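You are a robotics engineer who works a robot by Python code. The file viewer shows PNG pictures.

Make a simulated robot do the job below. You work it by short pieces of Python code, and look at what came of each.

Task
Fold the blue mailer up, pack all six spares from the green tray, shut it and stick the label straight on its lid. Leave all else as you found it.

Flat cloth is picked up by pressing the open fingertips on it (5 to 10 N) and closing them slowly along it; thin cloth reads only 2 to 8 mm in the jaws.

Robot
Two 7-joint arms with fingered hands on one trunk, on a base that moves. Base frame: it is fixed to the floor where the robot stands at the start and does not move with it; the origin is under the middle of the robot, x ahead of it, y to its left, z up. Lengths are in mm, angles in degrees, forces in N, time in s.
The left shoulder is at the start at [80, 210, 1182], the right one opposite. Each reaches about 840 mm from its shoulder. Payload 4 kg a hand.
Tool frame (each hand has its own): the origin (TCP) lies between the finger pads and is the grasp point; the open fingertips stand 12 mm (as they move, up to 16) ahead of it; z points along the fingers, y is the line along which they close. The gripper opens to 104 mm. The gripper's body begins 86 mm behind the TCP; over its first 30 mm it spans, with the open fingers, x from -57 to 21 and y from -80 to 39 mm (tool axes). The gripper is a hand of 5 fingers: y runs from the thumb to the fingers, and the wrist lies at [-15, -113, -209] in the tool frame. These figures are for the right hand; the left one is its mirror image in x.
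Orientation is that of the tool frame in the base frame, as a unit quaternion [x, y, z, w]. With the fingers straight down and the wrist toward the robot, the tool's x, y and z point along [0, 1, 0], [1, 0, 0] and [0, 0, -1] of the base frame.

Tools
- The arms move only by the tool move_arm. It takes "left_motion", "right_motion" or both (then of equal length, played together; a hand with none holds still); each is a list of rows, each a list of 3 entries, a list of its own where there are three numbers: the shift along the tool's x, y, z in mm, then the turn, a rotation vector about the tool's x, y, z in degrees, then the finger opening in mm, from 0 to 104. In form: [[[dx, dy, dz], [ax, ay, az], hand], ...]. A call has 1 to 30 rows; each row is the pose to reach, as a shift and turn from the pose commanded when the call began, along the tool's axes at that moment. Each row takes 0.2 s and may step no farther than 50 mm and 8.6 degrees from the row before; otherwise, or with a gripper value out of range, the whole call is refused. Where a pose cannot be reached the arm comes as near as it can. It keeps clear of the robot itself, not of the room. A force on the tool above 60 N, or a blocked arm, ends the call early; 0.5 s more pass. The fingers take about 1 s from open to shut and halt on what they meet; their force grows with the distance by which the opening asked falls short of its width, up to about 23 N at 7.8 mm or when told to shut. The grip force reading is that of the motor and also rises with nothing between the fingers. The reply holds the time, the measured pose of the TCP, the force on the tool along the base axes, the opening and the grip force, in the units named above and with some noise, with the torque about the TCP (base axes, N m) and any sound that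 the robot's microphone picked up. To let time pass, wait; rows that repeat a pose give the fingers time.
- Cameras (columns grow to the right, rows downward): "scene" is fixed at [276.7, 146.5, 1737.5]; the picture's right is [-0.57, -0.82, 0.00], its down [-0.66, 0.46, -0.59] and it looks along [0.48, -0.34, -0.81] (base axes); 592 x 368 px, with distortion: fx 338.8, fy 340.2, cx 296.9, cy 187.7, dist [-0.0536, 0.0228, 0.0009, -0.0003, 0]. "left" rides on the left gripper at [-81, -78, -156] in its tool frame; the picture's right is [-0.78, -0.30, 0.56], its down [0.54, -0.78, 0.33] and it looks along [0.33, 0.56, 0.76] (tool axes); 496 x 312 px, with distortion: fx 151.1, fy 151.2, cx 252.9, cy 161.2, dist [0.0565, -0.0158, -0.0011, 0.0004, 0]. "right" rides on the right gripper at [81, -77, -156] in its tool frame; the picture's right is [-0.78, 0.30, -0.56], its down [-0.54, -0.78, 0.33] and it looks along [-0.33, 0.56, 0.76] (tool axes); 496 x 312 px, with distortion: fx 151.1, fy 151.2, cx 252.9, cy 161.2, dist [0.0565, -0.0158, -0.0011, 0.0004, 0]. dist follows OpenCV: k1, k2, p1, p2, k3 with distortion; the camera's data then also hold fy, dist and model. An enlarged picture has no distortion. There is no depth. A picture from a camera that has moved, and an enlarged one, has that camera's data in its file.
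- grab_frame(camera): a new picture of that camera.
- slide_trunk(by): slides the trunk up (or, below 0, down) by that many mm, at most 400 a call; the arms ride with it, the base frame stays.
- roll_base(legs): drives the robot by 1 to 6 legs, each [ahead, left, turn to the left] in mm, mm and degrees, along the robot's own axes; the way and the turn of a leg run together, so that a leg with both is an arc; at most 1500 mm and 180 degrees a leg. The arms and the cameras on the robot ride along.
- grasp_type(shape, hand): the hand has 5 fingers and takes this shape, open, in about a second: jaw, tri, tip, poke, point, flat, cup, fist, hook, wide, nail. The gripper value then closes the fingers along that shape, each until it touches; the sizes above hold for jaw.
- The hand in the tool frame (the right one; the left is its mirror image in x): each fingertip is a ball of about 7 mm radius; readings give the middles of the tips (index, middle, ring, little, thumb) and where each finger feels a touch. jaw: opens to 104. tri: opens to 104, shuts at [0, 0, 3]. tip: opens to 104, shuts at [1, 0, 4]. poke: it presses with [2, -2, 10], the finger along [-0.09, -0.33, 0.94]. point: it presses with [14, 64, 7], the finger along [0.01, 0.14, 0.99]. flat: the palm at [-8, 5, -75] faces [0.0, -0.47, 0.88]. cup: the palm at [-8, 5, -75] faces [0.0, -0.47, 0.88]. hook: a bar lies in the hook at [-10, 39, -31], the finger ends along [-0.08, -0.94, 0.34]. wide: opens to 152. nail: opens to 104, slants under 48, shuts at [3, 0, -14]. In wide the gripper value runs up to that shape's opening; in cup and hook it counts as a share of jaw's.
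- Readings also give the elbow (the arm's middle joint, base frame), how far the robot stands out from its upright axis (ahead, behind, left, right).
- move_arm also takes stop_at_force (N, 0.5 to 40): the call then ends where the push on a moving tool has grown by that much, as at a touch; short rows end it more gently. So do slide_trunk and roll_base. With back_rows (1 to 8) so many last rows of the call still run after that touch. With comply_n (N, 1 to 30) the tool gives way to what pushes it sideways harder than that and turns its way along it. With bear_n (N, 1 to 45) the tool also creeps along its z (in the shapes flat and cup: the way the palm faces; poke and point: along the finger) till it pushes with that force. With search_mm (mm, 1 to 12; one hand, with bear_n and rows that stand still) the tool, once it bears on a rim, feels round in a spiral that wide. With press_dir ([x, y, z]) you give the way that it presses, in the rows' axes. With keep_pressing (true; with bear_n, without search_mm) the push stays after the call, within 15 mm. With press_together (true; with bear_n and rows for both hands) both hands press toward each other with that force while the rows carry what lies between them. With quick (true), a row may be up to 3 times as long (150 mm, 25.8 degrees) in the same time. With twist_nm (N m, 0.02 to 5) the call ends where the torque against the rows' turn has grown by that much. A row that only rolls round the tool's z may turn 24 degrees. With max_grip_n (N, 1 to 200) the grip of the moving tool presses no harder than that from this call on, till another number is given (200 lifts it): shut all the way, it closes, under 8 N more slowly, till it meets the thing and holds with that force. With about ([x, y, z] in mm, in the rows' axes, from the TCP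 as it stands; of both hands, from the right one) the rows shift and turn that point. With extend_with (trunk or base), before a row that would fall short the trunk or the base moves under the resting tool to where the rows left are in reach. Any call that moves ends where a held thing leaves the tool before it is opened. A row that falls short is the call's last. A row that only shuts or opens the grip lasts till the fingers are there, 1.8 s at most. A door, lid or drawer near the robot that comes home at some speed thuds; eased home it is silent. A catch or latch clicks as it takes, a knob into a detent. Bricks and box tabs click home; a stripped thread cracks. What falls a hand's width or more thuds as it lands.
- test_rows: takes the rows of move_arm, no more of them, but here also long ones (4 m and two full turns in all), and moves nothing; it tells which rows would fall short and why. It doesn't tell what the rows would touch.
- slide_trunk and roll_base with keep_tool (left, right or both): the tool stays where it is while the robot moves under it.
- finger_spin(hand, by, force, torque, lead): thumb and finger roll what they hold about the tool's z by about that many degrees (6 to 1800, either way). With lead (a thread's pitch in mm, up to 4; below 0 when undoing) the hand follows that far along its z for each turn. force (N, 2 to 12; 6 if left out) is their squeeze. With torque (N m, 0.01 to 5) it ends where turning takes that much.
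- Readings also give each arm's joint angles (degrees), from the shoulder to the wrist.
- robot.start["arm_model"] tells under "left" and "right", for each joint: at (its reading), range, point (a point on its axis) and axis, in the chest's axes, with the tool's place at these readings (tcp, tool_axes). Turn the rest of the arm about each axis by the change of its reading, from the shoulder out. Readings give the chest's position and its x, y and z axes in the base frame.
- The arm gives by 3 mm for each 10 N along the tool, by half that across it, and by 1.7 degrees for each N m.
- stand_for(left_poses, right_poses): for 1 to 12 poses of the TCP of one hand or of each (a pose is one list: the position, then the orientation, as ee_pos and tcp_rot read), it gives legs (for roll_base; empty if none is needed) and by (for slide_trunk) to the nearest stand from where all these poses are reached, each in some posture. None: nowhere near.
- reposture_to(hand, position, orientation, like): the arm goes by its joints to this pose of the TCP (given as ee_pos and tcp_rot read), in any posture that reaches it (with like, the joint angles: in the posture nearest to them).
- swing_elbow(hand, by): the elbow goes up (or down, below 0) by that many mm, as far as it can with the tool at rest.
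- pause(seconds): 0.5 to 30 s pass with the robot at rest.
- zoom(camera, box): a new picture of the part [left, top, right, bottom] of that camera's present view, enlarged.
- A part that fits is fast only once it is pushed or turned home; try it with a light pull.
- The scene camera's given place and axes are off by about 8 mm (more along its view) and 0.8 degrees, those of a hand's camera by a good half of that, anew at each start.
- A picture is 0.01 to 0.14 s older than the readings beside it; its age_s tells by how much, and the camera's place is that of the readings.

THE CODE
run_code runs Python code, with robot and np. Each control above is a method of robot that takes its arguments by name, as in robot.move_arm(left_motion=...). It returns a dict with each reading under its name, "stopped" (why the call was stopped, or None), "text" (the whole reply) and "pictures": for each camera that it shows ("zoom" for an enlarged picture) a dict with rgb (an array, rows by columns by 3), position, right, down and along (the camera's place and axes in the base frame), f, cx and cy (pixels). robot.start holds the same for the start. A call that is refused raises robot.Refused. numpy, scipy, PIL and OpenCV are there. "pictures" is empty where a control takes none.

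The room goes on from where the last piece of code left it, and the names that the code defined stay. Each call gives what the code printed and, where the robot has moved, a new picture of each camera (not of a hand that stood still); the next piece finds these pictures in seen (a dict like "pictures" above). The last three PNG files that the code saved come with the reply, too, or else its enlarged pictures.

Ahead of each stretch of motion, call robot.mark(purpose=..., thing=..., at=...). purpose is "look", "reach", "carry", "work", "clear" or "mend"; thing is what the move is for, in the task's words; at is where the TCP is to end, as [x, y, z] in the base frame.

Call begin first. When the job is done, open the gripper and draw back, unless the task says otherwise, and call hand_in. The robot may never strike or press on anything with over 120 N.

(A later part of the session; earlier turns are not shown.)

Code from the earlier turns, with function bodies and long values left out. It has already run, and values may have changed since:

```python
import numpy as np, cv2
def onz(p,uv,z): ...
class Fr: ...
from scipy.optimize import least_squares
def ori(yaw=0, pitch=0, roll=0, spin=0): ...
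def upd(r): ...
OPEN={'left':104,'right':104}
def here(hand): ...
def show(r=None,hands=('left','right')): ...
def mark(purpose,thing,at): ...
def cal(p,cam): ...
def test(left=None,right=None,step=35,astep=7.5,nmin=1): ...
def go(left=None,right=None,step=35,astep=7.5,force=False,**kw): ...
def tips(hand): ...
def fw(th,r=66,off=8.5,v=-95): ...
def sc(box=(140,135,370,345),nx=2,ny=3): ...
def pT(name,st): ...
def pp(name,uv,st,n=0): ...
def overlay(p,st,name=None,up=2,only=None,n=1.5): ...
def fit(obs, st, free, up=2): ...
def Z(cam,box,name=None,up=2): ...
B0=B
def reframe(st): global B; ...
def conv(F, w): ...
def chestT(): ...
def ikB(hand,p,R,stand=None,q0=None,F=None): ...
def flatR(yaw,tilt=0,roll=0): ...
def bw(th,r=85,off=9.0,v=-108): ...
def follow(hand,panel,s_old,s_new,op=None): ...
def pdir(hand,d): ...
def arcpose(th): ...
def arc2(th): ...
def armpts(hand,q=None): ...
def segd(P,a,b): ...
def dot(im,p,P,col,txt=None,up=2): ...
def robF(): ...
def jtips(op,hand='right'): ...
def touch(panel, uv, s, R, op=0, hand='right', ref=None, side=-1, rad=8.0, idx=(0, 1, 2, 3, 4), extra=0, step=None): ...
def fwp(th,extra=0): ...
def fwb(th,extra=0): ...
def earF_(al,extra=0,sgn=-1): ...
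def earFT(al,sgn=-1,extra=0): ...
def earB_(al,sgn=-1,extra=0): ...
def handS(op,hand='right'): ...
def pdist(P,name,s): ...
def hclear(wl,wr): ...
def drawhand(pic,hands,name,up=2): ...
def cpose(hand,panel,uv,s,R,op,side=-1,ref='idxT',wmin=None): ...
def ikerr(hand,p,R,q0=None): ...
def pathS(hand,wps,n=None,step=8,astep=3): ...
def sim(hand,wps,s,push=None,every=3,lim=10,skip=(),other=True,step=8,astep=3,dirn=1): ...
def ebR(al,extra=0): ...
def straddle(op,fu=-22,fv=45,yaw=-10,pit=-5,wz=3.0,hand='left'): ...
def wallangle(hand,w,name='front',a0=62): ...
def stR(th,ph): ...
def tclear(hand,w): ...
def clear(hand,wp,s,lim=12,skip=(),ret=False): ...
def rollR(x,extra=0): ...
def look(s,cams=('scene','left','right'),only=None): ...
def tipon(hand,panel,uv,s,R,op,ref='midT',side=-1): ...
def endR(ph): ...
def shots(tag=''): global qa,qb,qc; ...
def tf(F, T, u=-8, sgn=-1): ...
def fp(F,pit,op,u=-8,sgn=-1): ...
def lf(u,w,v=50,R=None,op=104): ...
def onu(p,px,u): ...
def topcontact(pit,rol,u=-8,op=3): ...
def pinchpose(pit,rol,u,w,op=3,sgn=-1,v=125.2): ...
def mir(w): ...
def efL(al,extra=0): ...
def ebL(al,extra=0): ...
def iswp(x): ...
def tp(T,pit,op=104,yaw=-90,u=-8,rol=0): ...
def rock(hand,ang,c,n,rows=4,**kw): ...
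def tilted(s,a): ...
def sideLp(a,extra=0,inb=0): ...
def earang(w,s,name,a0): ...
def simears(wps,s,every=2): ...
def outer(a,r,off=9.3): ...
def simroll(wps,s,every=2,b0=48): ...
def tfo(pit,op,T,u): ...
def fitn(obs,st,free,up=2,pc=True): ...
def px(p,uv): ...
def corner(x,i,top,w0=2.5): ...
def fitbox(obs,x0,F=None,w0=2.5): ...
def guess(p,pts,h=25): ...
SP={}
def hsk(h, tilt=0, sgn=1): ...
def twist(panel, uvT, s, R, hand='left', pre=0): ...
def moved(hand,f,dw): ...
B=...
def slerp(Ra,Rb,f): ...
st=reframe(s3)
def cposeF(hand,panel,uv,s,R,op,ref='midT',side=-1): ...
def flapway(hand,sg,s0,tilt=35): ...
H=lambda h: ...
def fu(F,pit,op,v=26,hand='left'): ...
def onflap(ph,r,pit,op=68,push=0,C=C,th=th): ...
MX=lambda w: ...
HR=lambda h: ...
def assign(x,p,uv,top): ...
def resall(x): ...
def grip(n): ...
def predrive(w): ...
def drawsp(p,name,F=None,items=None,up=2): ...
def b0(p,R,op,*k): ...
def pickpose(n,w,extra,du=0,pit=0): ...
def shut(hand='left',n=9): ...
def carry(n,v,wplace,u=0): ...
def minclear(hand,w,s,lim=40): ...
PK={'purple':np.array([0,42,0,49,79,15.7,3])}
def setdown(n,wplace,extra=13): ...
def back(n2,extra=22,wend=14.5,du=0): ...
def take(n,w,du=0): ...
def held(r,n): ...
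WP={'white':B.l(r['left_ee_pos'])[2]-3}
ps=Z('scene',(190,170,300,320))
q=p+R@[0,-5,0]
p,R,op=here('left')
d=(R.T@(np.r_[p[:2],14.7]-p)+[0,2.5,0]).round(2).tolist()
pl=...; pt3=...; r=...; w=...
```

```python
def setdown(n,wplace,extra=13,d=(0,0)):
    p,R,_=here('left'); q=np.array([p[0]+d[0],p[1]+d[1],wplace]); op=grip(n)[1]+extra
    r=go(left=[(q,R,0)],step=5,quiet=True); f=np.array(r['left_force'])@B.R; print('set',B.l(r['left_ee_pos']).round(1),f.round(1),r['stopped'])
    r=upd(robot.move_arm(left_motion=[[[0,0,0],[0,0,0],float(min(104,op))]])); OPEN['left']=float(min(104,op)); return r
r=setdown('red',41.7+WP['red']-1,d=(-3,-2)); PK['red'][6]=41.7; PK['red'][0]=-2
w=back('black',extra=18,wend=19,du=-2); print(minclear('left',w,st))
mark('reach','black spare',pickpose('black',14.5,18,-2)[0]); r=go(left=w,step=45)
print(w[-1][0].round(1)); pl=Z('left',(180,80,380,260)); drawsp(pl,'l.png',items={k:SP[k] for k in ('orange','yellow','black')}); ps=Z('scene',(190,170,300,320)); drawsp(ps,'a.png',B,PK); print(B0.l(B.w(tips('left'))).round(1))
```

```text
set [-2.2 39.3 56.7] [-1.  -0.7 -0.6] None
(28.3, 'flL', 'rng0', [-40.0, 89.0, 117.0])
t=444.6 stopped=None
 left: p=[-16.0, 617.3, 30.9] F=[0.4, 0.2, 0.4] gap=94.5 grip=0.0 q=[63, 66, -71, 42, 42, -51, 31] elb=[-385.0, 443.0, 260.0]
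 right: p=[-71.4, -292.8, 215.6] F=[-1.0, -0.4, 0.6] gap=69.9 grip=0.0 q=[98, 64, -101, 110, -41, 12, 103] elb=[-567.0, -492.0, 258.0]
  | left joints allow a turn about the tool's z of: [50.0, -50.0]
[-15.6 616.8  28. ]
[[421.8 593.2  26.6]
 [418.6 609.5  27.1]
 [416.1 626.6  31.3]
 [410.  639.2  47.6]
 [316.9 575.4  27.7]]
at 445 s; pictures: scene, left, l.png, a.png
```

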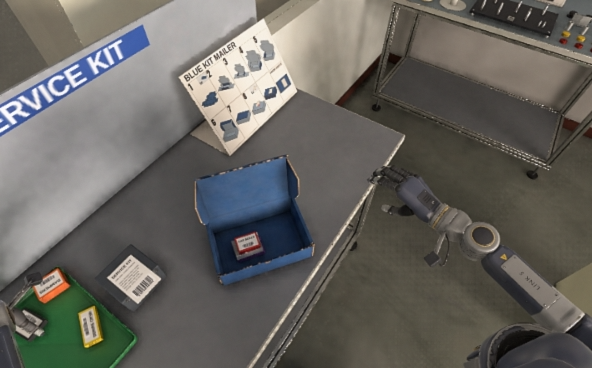

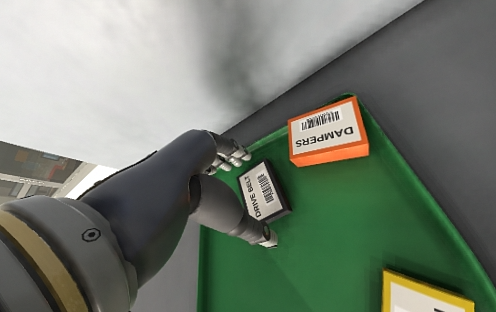

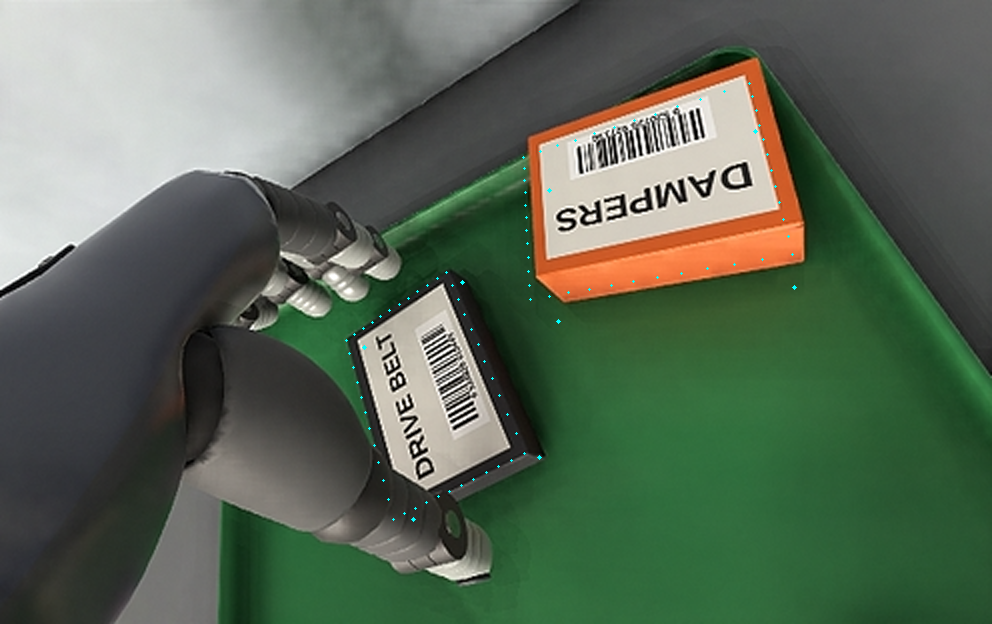

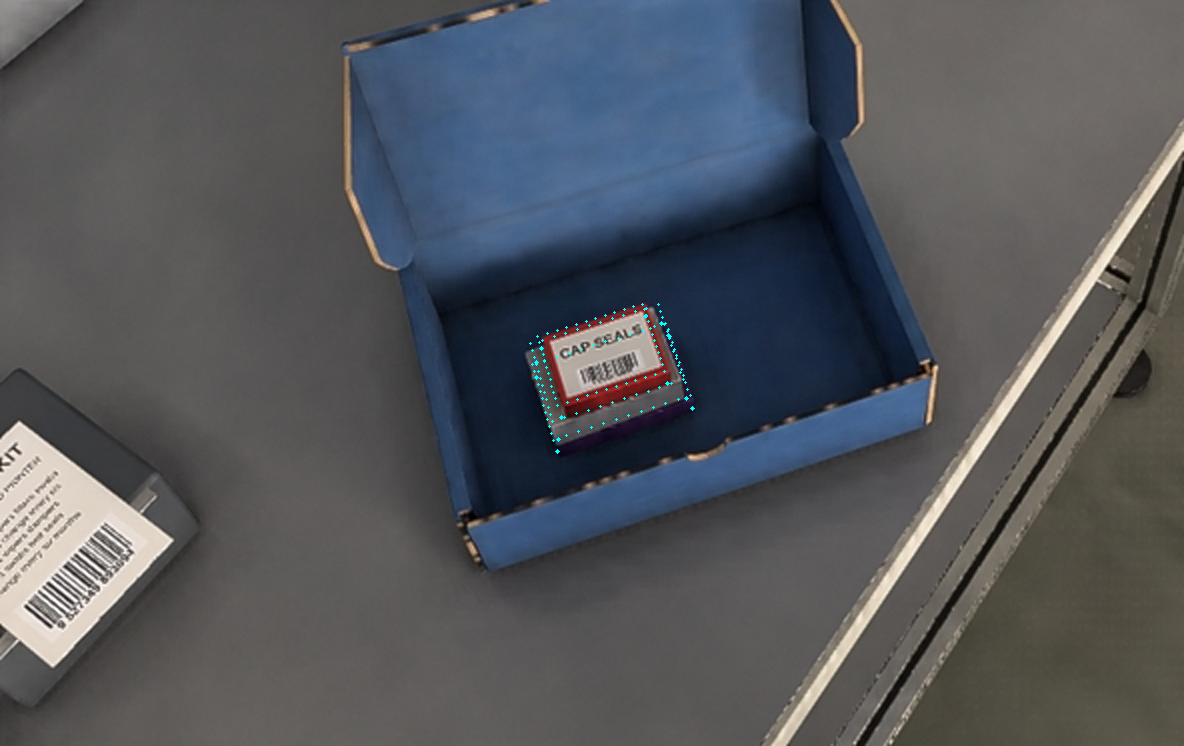

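```python
plO=pl
r=take('black',14.3); WP['black']=B.l(r['left_ee_pos'])[2]-3
if held(r,'black'):
    w=carry('black',-56,3+WP['black'])[:-1]
    w.insert(4,(np.array([-30,40,122.]),ori(0,0),0))
    print(minclear('left',[(x[0],x[1],76) for x in w],st))
    mark('carry','black spare',w[-1][0]-[0,0,10]); r=go(left=w,step=45)
    PK['black']=np.array([0,-56,0,75,54,12.3,13])
    pl=Z('left',(150,90,400,280)); drawsp(pl,'l.png',B,PK)
    pt3=Z('scene',(20,255,90,320)); drawsp(pt3,'b.png',items={k:SP[k] for k in ('yellow',)})
```

```text
t=446.5 stopped=None
 left: p=[-13.9, 617.2, 15.9] F=[0.8, -0.1, 4.4] gap=78.6 grip=0.0 q=[62, 66, -73, 40, 42, -48, 32] elb=[-389.0, 441.0, 256.0]
  | left_touch: [-, [7.5, 48.8, 11.5], -, -, [-2.5, -46.7, 7.9]]
  | left joints allow a turn about the tool's z of: [50.0, -50.0]
(22.3, 'flL', 'mid1', [-47.0, 112.0, 127.0])
t=452.1 stopped=None
 left: p=[-2.7, -57.3, 28.8] F=[-0.5, 0.4, -0.5] gap=69.4 grip=9.0 q=[6, 62, -82, 70, 26, -72, 70] elb=[-239.0, 236.0, 243.0]
 right: p=[-70.7, -293.8, 214.8] F=[-0.8, 0.4, 0.5] gap=69.9 grip=0.1 q=[98, 64, -101, 110, -42, 12, 102] elb=[-565.0, -491.0, 259.0]
  | left_touch: [[-5.6, 36.3, 3.6], [9.7, 34.8, 4.2], [27.9, 33.2, -0.4], -, [0.0, -38.6, 3.3]]
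  | left joints allow a turn about the tool's z of: [110.0, -80.0]
at 452 s; pictures: scene, left, l.png, b.png
```

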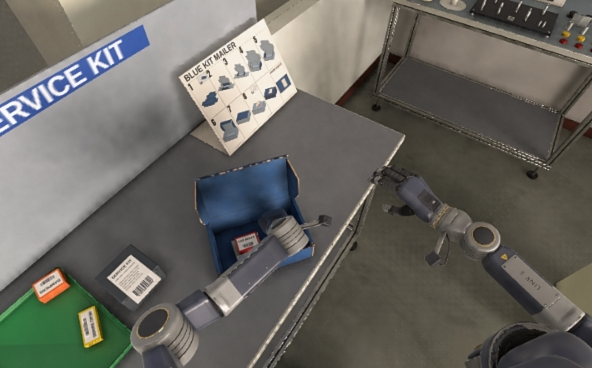

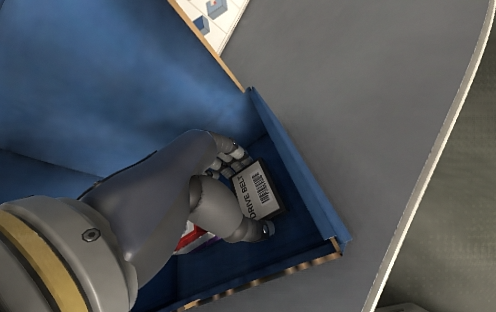

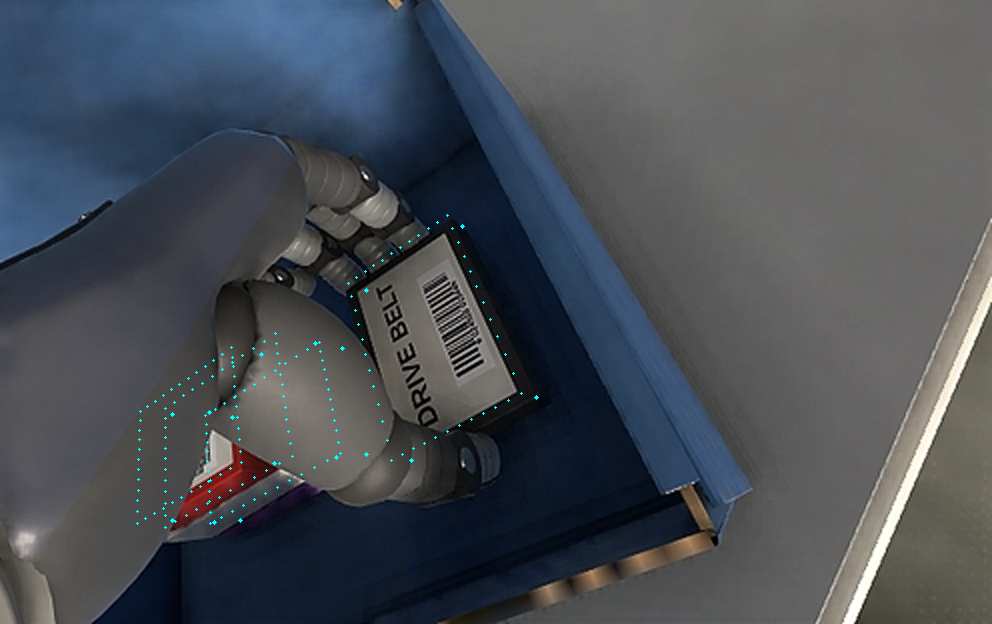

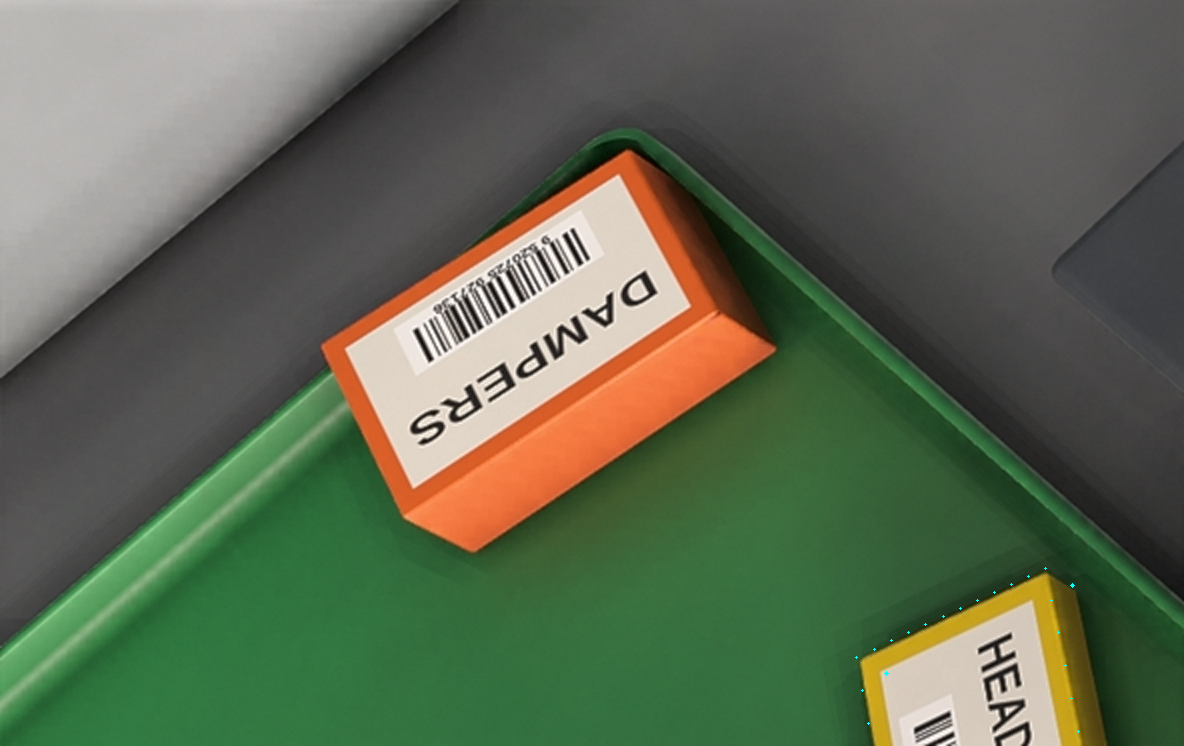

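```python
ob=[(pt3,(628,149),0,1),(pt3,(321,346),1,1),(pt3,(404,517),2,1),(pt3,(718,312),3,1),(pt3,(473,553),2,0),(pt3,(776,349),3,0),(plO,(757,57),0,1),(plO,(529,137),1,1),(plO,(537,276),2,1),(plO,(803,223),3,1),(plO,(564,302),2,0),(plO,(803,260),3,0)]
for w0 in (3,5): xo=fitbox(ob,SP['orange'],w0=w0)
for p_ in (pt3,plO):
    ob1=[o_ for o_ in ob if o_[0] is p_]; fitbox(ob1,SP['orange'],w0=4)
xo=fitbox(ob,SP['orange'],w0=4)
rim=[(pt3,u) for u in [(0,648),(150,522),(328,373),(480,234),(590,143)]]+[(plO,u) for u in [(527,154),(402,218),(645,90),(715,51)]]
def rr(x): return [ (lambda P:P[0]-(x[0]+x[1]*(P[1]-500)))(B0.l(onz(p_,px(p_,u),849.6+x[2]))) for p_,u in rim]
r_=least_squares(rr,[445,0,16]); print(r_.x,np.round(r_.fun,1))
print([corner(xo,i,1,4).round(1).tolist() for i in range(4)])
```

```text
[ 408.6  494.4 -100.8   69.6   54.1   25.8] res 1.4
[ 407.5  494.3 -100.8   69.1   53.9   25.2] res 1.4
[ 407.2  495.8 -100.7   69.3   54.2   25.1] res 0.2
[ 409.1  492.9 -100.8   69.5   54.3   25.5] res 0.3
[ 408.   494.4 -100.8   69.4   54.    25.5] res 1.4
[ 5.16669599e+02 -3.14132726e-02 -6.60264148e+01] [-0.2 -0.6 -1.3  1.1  0.4 -0.8  1.4 -0.4  0.4]
[[428.0, 455.3, 29.5], [441.1, 523.4, 29.5], [388.0, 533.5, 29.5], [375.0, 465.4, 29.5]]
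at 452 s; pictures: none, as the robot has not moved
```

```python
SP['orange']=xo
r=setdown('black',3+12,d=(2,0)); PK['black'][6]=3
w=back('orange',extra=24,wend=28,du=-5.5); w.insert(2,(np.array([-36,40,122.]),ori(0,0),w[1][2])); w[-2]=pickpose('orange',60,24,-5.5)+(30,)
print(minclear('left',w,st),test(left=w,step=45))
mark('reach','orange spare',pickpose('orange',32,24,-5.5)[0]); r=go(left=w,step=45)
print(w[-1][0].round(1)); pl=Z('left',(180,80,380,260)); drawsp(pl,'l.png',items={'orange':np.r_[xo,4]}); ps=Z('scene',(190,170,300,320)); drawsp(ps,'a.png',B,PK); print(B0.l(B.w(tips('left'))).round(1))
pt3=Z('scene',(20,255,90,320),'b.png')
```

```text
set [ -0.1 -58.2  15.9] [-0.5  0.5  0.5] None
(13.0, 'front', 'thbT', [-13.0, -49.0, 87.0]) (True, '21 rows: every row is in reach')
t=460.0 stopped=None
 left: p=[66.4, 559.0, 38.7] F=[0.0, -0.1, 0.2] gap=78.5 grip=0.0 q=[48, 71, -65, 23, 62, -45, -4] elb=[-321.0, 410.0, 282.0]
 right: p=[-70.3, -293.1, 215.3] F=[-0.2, -0.6, -0.2] gap=69.9 grip=0.0 q=[98, 64, -101, 110, -42, 12, 102] elb=[-565.0, -492.0, 257.0]
  | left joints allow a turn about the tool's z of: [10.0, -50.0]
[ 64.2 558.3  37. ]
[[448.9 478.3  34.3]
 [451.9 495.8  34.4]
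 [455.4 510.8  38.4]
 [457.8 525.2  52.2]
 [357.9 501.1  36. ]]
at 460 s; pictures: scene, left, l.png, a.png, b.png
```

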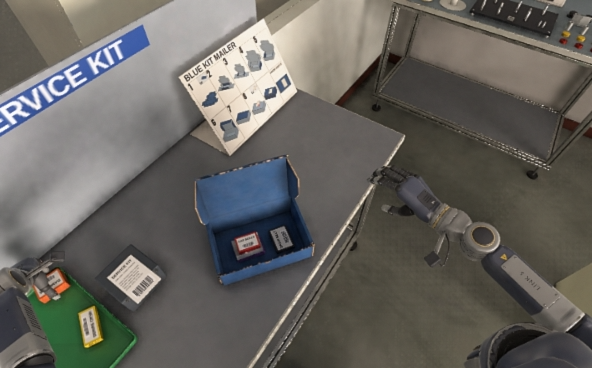

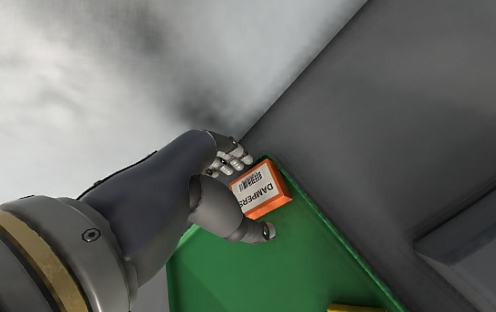

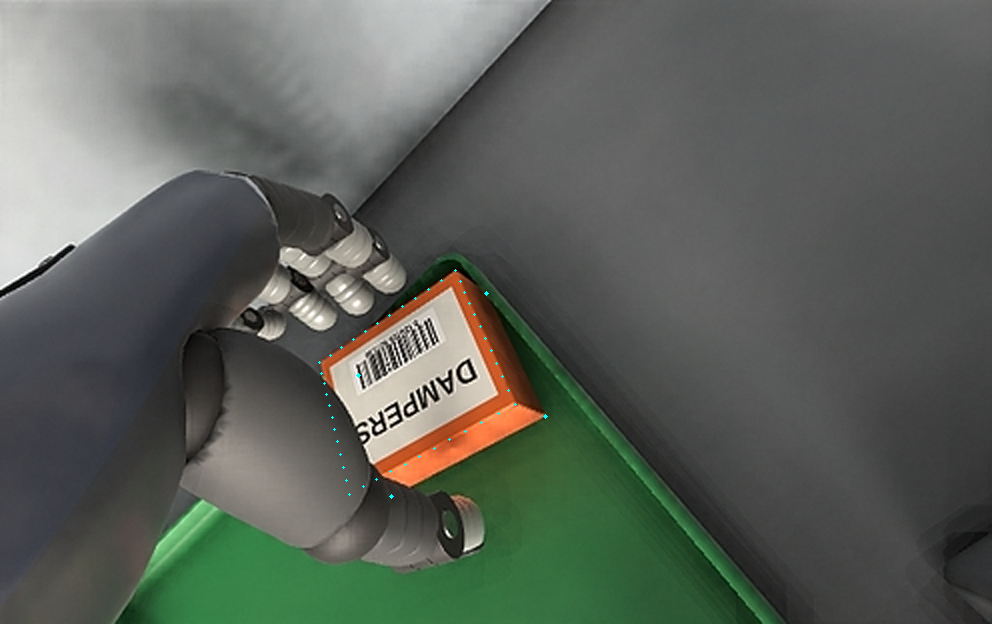

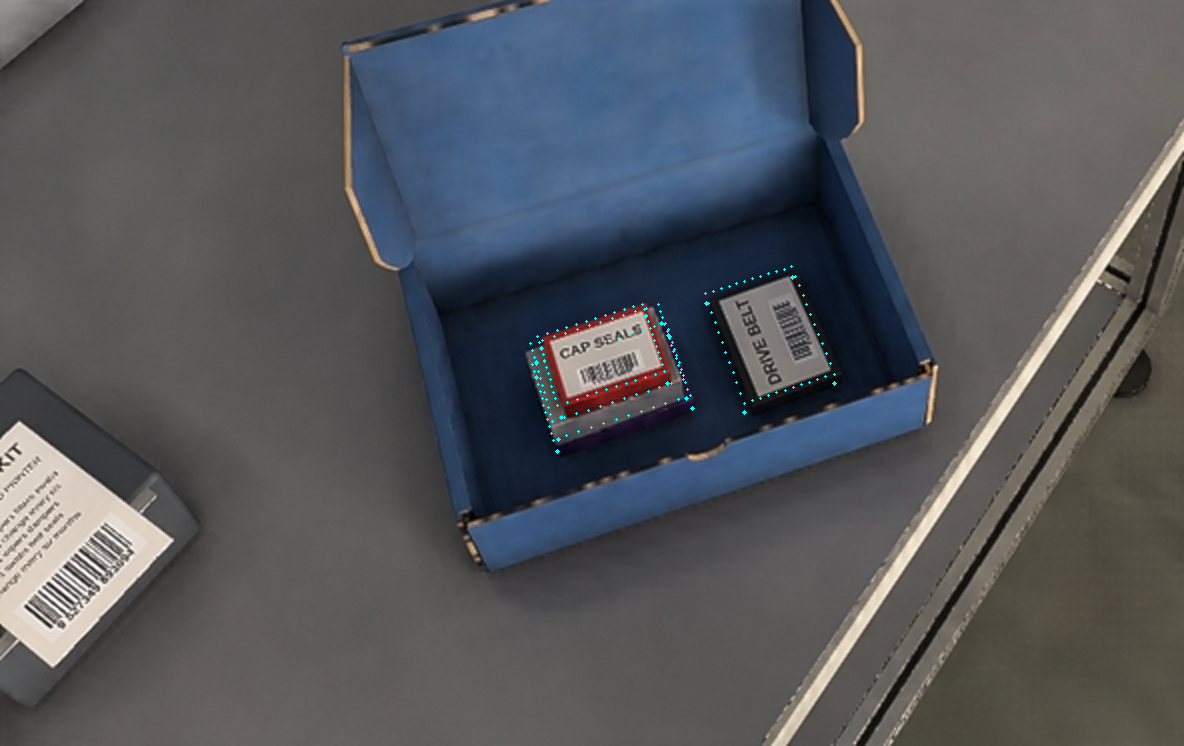

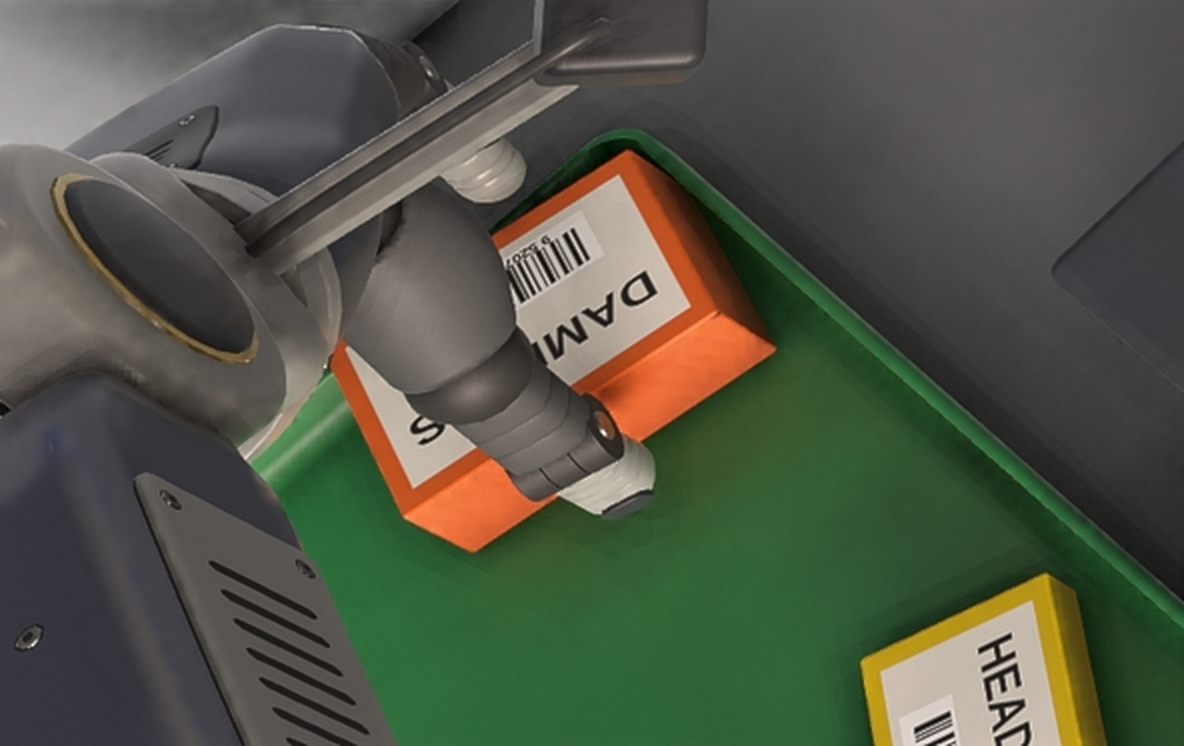

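```python
p,R,op=here('left'); y=R[:,1]*[1,1,0]
w=[(np.r_[(p-2*y)[:2],32.3],R,op),(np.r_[(p-12*y)[:2],31.8],R,op),(np.r_[(p-22*y)[:2],31],R,op),(np.r_[(p-30*y)[:2],21.5],R,op)]
mark('reach','orange spare',w[-1][0]); r=go(left=w,step=7)
r=upd(robot.move_arm(left_motion=[[[0,0,0],[0,0,0],0]]*3,max_grip_n=9)); OPEN['left']=0; show(r,('left',)); WP['orange']=B.l(r['left_ee_pos'])[2]-4
pl=Z('left',(180,80,380,260),'l.png'); pt3=Z('scene',(20,255,90,320),'b.png')
```

```text
t=461.5 stopped=None
 left: p=[37.8, 545.6, 20.3] F=[0.8, -0.1, 0.0] gap=78.4 grip=0.0 q=[57, 66, -71, 38, 58, -46, 5] elb=[-360.0, 428.0, 259.0]
 right: p=[-70.3, -293.1, 215.2] F=[-0.3, -0.1, -0.6] gap=69.9 grip=0.1 q=[98, 63, -101, 110, -42, 12, 102] elb=[-565.0, -492.0, 257.0]
  | left joints allow a turn about the tool's z of: [30.0, -70.0]
t=463.5 stopped=None
 left: p=[38.3, 545.5, 20.7] F=[0.4, -0.6, 0.9] gap=48.1 grip=8.9 q=[56, 66, -71, 38, 58, -46, 5] elb=[-360.0, 428.0, 259.0]
  | left_mean force: [0.02, -0.06, 0.08]
  | left_touch: [[-6.5, 25.0, 3.6], [10.9, 24.7, 3.9], [28.3, 24.2, 0.2], [39.8, 25.8, -7.9], [-0.7, -30.3, 3.6]]
  | right_mean force: [0.11, -0.02, -0.12]
  | left joints allow a turn about the tool's z of: [30.0, -70.0]
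at 464 s; pictures: scene, left, l.png, b.png
```

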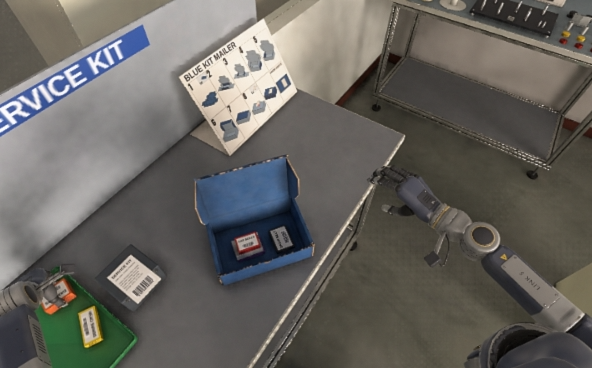

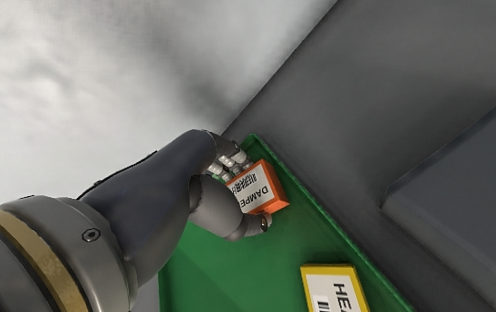

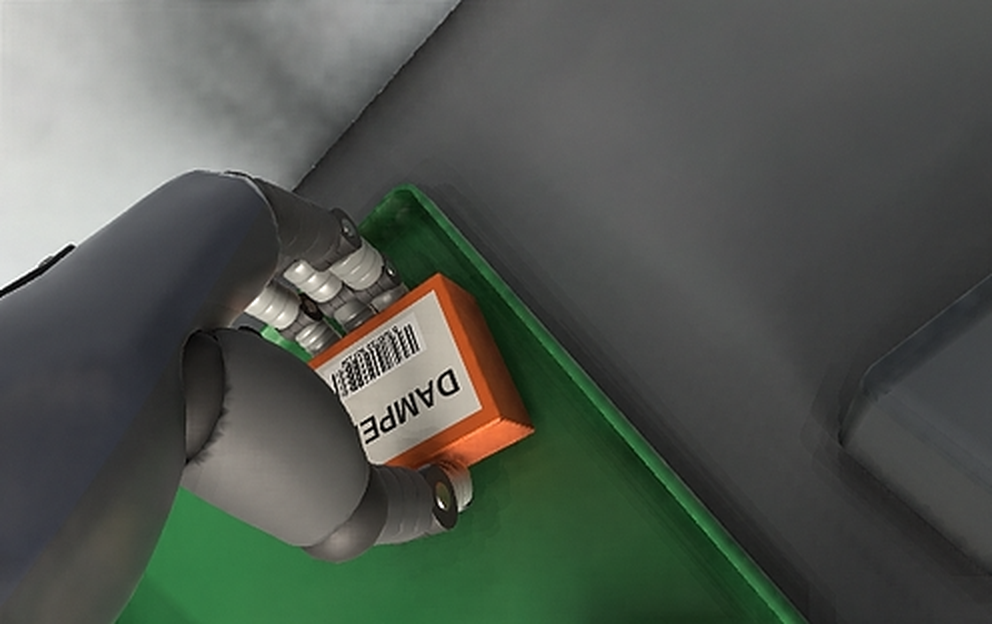

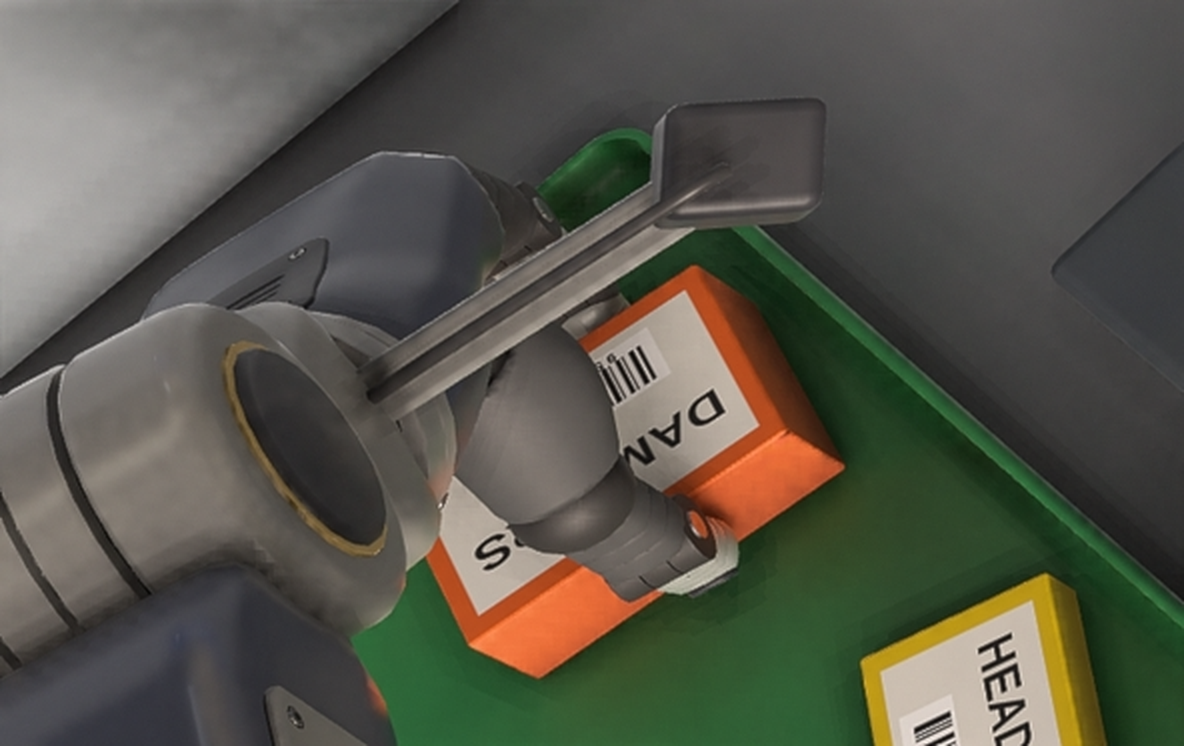

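```python
w=carry('orange',-58,15.3+WP['orange'],u=0)[:-1]
w.insert(4,(np.array([-28,40,124.]),ori(0,0),0)); w[1]=(w[1][0]+[0,0,8],)+w[1][1:]
print(minclear('left',[(x[0],x[1],56) for x in w],st))
mark('carry','orange spare',w[-1][0]-[0,0,10]); r=go(left=w,step=45)
PK['black'][:2]=[-2,-58]; PK['orange']=np.array([-2,-58,0,54,69.4,25.5,25.3])
pl=Z('left',(150,90,400,280)); drawsp(pl,'l.png',B,PK)
```

```text
(23.3, 'flL', 'mid1', [-42.0, 120.0, 128.0])
t=468.9 stopped=None
 left: p=[-1.8, -59.3, 46.5] F=[-1.0, -0.4, -0.6] gap=47.4 grip=9.4 q=[6, 63, -81, 71, 28, -74, 69] elb=[-235.0, 236.0, 249.0]
 right: p=[-71.1, -294.0, 215.6] F=[-0.7, -0.3, 0.3] gap=69.9 grip=0.0 q=[98, 64, -101, 110, -42, 12, 102] elb=[-566.0, -493.0, 255.0]
  | left_touch: [[-6.9, 23.8, 4.0], [11.2, 24.8, 5.2], [27.8, 25.3, 0.3], -, [-0.6, -30.1, 2.7]]
  | left joints allow a turn about the tool's z of: [110.0, -80.0]
at 469 s; pictures: scene, left, l.png
```

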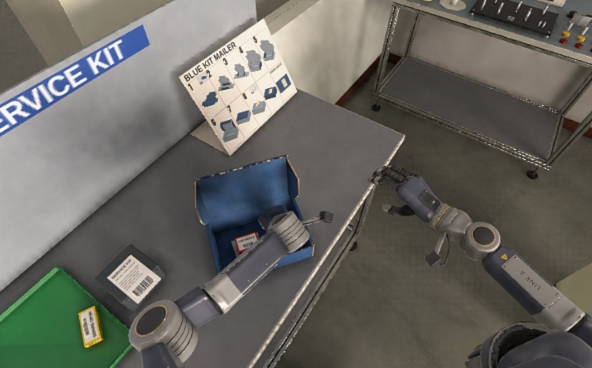

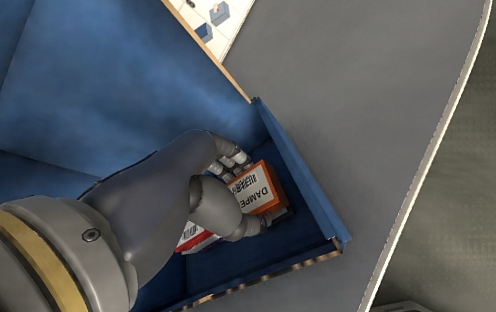

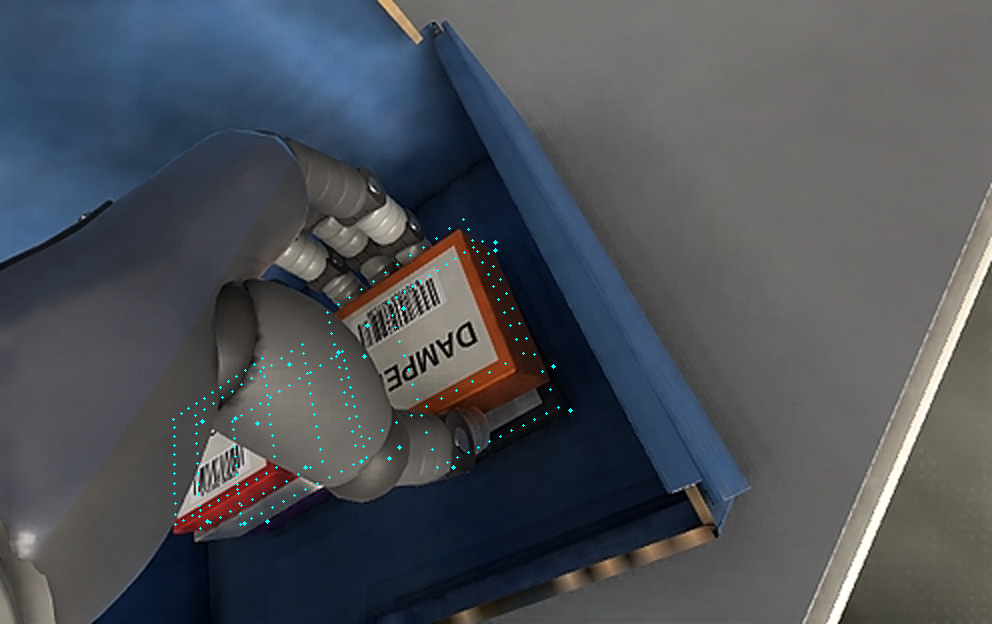

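```python
r=setdown('orange',15.3+WP['orange'],d=(2,0)); PK['orange'][6]=15.3
w=back('yellow',extra=14,wend=20); op=w[1][2]
w[1]=(np.array([-12,-46,112.]),ori(0,0),op); w[2]=(np.array([-52,150,126.]),ori(3,0),op); w.insert(2,(np.array([-34,40,124.]),ori(0,0),op))
w[-3]=b0([205,470,112],ori(-25),104); w[-4]=b0([100,385,128],ori(-29),92)
print(minclear('left',w,st),test(left=w,step=45))
mark('reach','yellow spare',pickpose('yellow',14.5,14)[0]); r=go(left=w,step=45)
print(w[-1][0].round(1)); pl=Z('left',(180,80,380,260)); drawsp(pl,'l.png',items={'yellow':SP['yellow']}); ps=Z('scene',(190,170,300,320)); drawsp(ps,'a.png',B,PK); print(B0.l(B.w(tips('left'))).round(1))
```

```text
set [  0.3 -58.8  33.3] [-1.9 -0.3  6.5] None
(24.0, 'flL', 'mid1', [-46.0, 116.0, 125.0]) (True, '18 rows: every row is in reach')
t=477.0 stopped=None
 left: p=[-75.4, 467.3, 24.5] F=[0.4, -0.4, 0.1] gap=103.8 grip=0.1 q=[85, 58, -84, 80, 55, -52, 5] elb=[-492.0, 447.0, 229.0]
 right: p=[-70.8, -292.3, 214.5] F=[-0.3, 0.2, 0.0] gap=69.9 grip=0.0 q=[98, 64, -101, 110, -42, 12, 103] elb=[-568.0, -493.0, 255.0]
  | left joints allow a turn about the tool's z of: [90.0, -150.0]
[-72.5 466.1  29. ]
[[285.7 466.9  22. ]
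 [294.  482.5  20.6]
 [301.5 496.9  24.5]
 [302.9 512.8  41.2]
 [181.8 521.   21.5]]
at 477 s; pictures: scene, left, l.png, a.png
```

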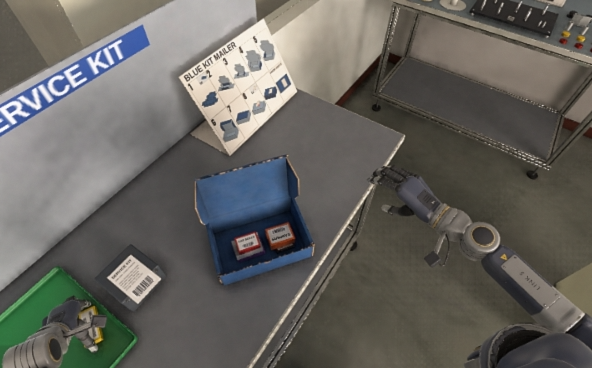

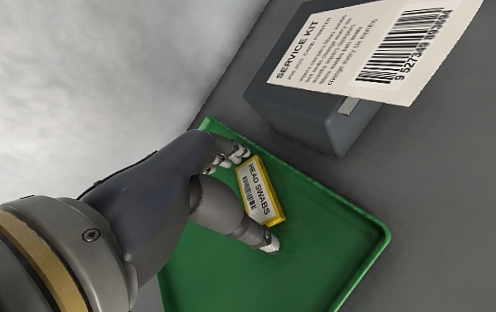

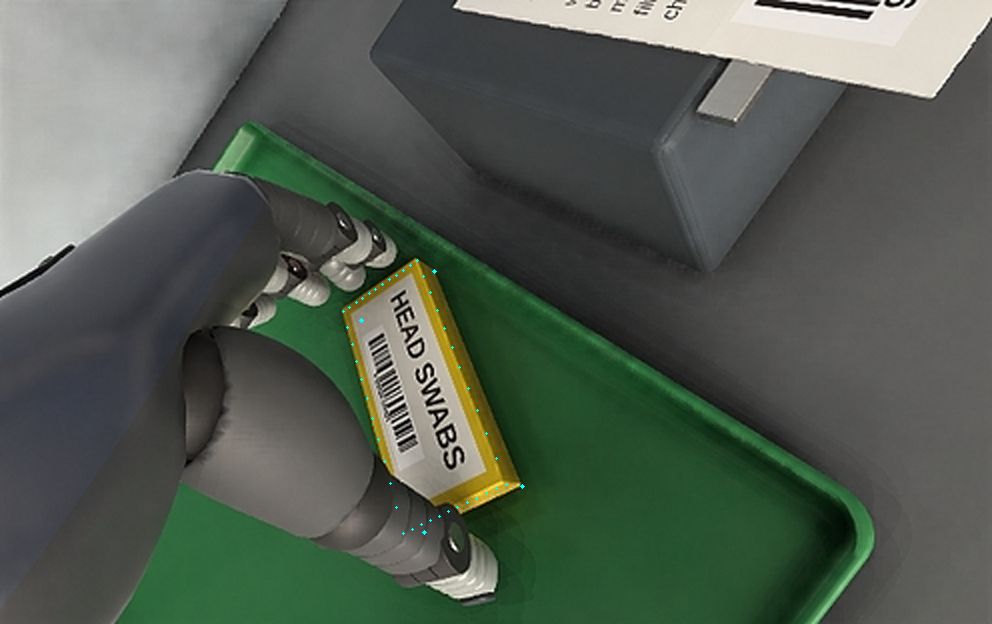

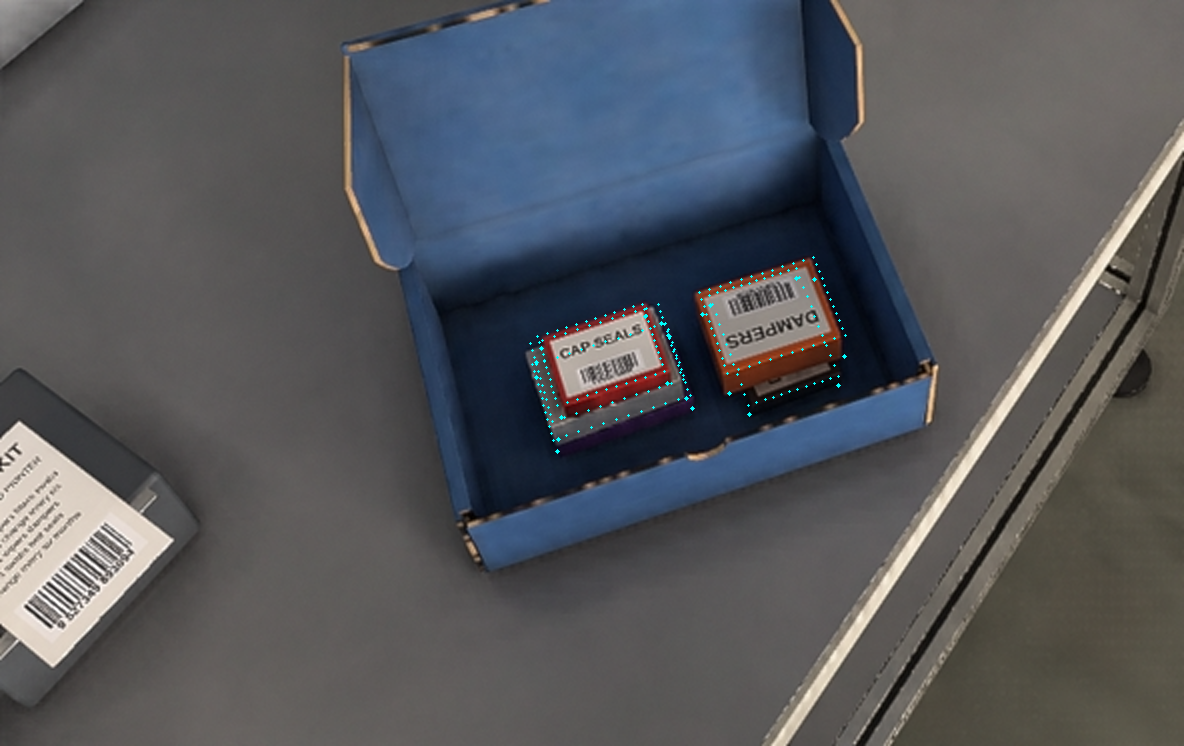

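```python
plab=Z('left',(235,0,496,165),'b.png')
p,R,op=here('left'); q=p+R@[0,2.5,0]
go(left=[(np.r_[q[:2],15.3],R,op)],step=6,quiet=True); show(None,('left',))
p,R,op=here('left'); d=(R.T@(np.r_[p[:2],14.8]-p)).round(2).tolist()
r=upd(robot.move_arm(left_motion=[[d,[0,0,0],0]]*3,max_grip_n=9)); OPEN['left']=0; show(r,('left',)); WP['yellow']=B.l(r['left_ee_pos'])[2]-3.5
if held(r,'yellow'):
    w=carry('yellow',-56,40.8+WP['yellow'],u=0)[:-1]
    w.insert(4,(np.array([-34,40,124.]),ori(0,0),0)); w[1]=b0([205,478,112],ori(-25),0); w[2]=b0([100,385,132],ori(-29),0); w[-2]=(w[-2][0]-[0,0,12],)+w[-2][1:]
    print(minclear('left',[(x[0],x[1],90) for x in w],st))
    mark('carry','yellow spare',w[-1][0]-[0,0,10]); r=go(left=w,step=45)
    PK['orange'][:2]=[-1,-56]; PK['yellow']=np.array([-1,-56,0,90,40,12.8,50.8])
    pl=Z('left',(150,90,400,280)); drawsp(pl,'l.png',B,PK)
```

```text
t=477.8 stopped=None
 left: p=[-73.0, 465.1, 16.0] F=[0.2, 0.1, 0.0] gap=103.8 grip=0.0 q=[84, 57, -84, 78, 54, -51, 4] elb=[-492.0, 442.0, 227.0]
  | left joints allow a turn about the tool's z of: [90.0, -150.0]
t=478.8 stopped=None
 left: p=[-73.0, 464.4, 15.0] F=[0.4, -0.8, 2.9] gap=86.4 grip=4.0 q=[84, 57, -84, 78, 54, -51, 4] elb=[-494.0, 442.0, 221.0]
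  | left_mean force: [0.46, -0.03, 1.94]
  | left_touch: [-, [8.9, 51.2, 12.0], -, -, [-1.4, -45.9, -2.8]]
  | right_mean force: [0.05, 0.0, 0.31]
  | left joints allow a turn about the tool's z of: [90.0, -150.0]
(19.0, 'back', 'mid1', [0.0, -58.0, 62.0])
t=483.6 stopped=None
 left: p=[2.3, -56.9, 62.3] F=[-0.8, -0.4, -1.3] gap=85.8 grip=9.2 q=[6, 65, -80, 71, 30, -75, 67] elb=[-227.0, 237.0, 257.0]
 right: p=[-71.6, -294.8, 215.6] F=[-0.8, -0.7, -0.5] gap=69.9 grip=0.1 q=[98, 64, -101, 110, -42, 12, 103] elb=[-564.0, -491.0, 257.0]
  | left_touch: [[-7.0, 44.8, 2.0], [10.7, 44.8, 3.8], [22.3, 43.9, -0.2], -, [-1.6, -43.8, 0.4]]
  | left joints allow a turn about the tool's z of: [110.0, -80.0]
at 484 s; pictures: scene, left, b.png, l.png
```

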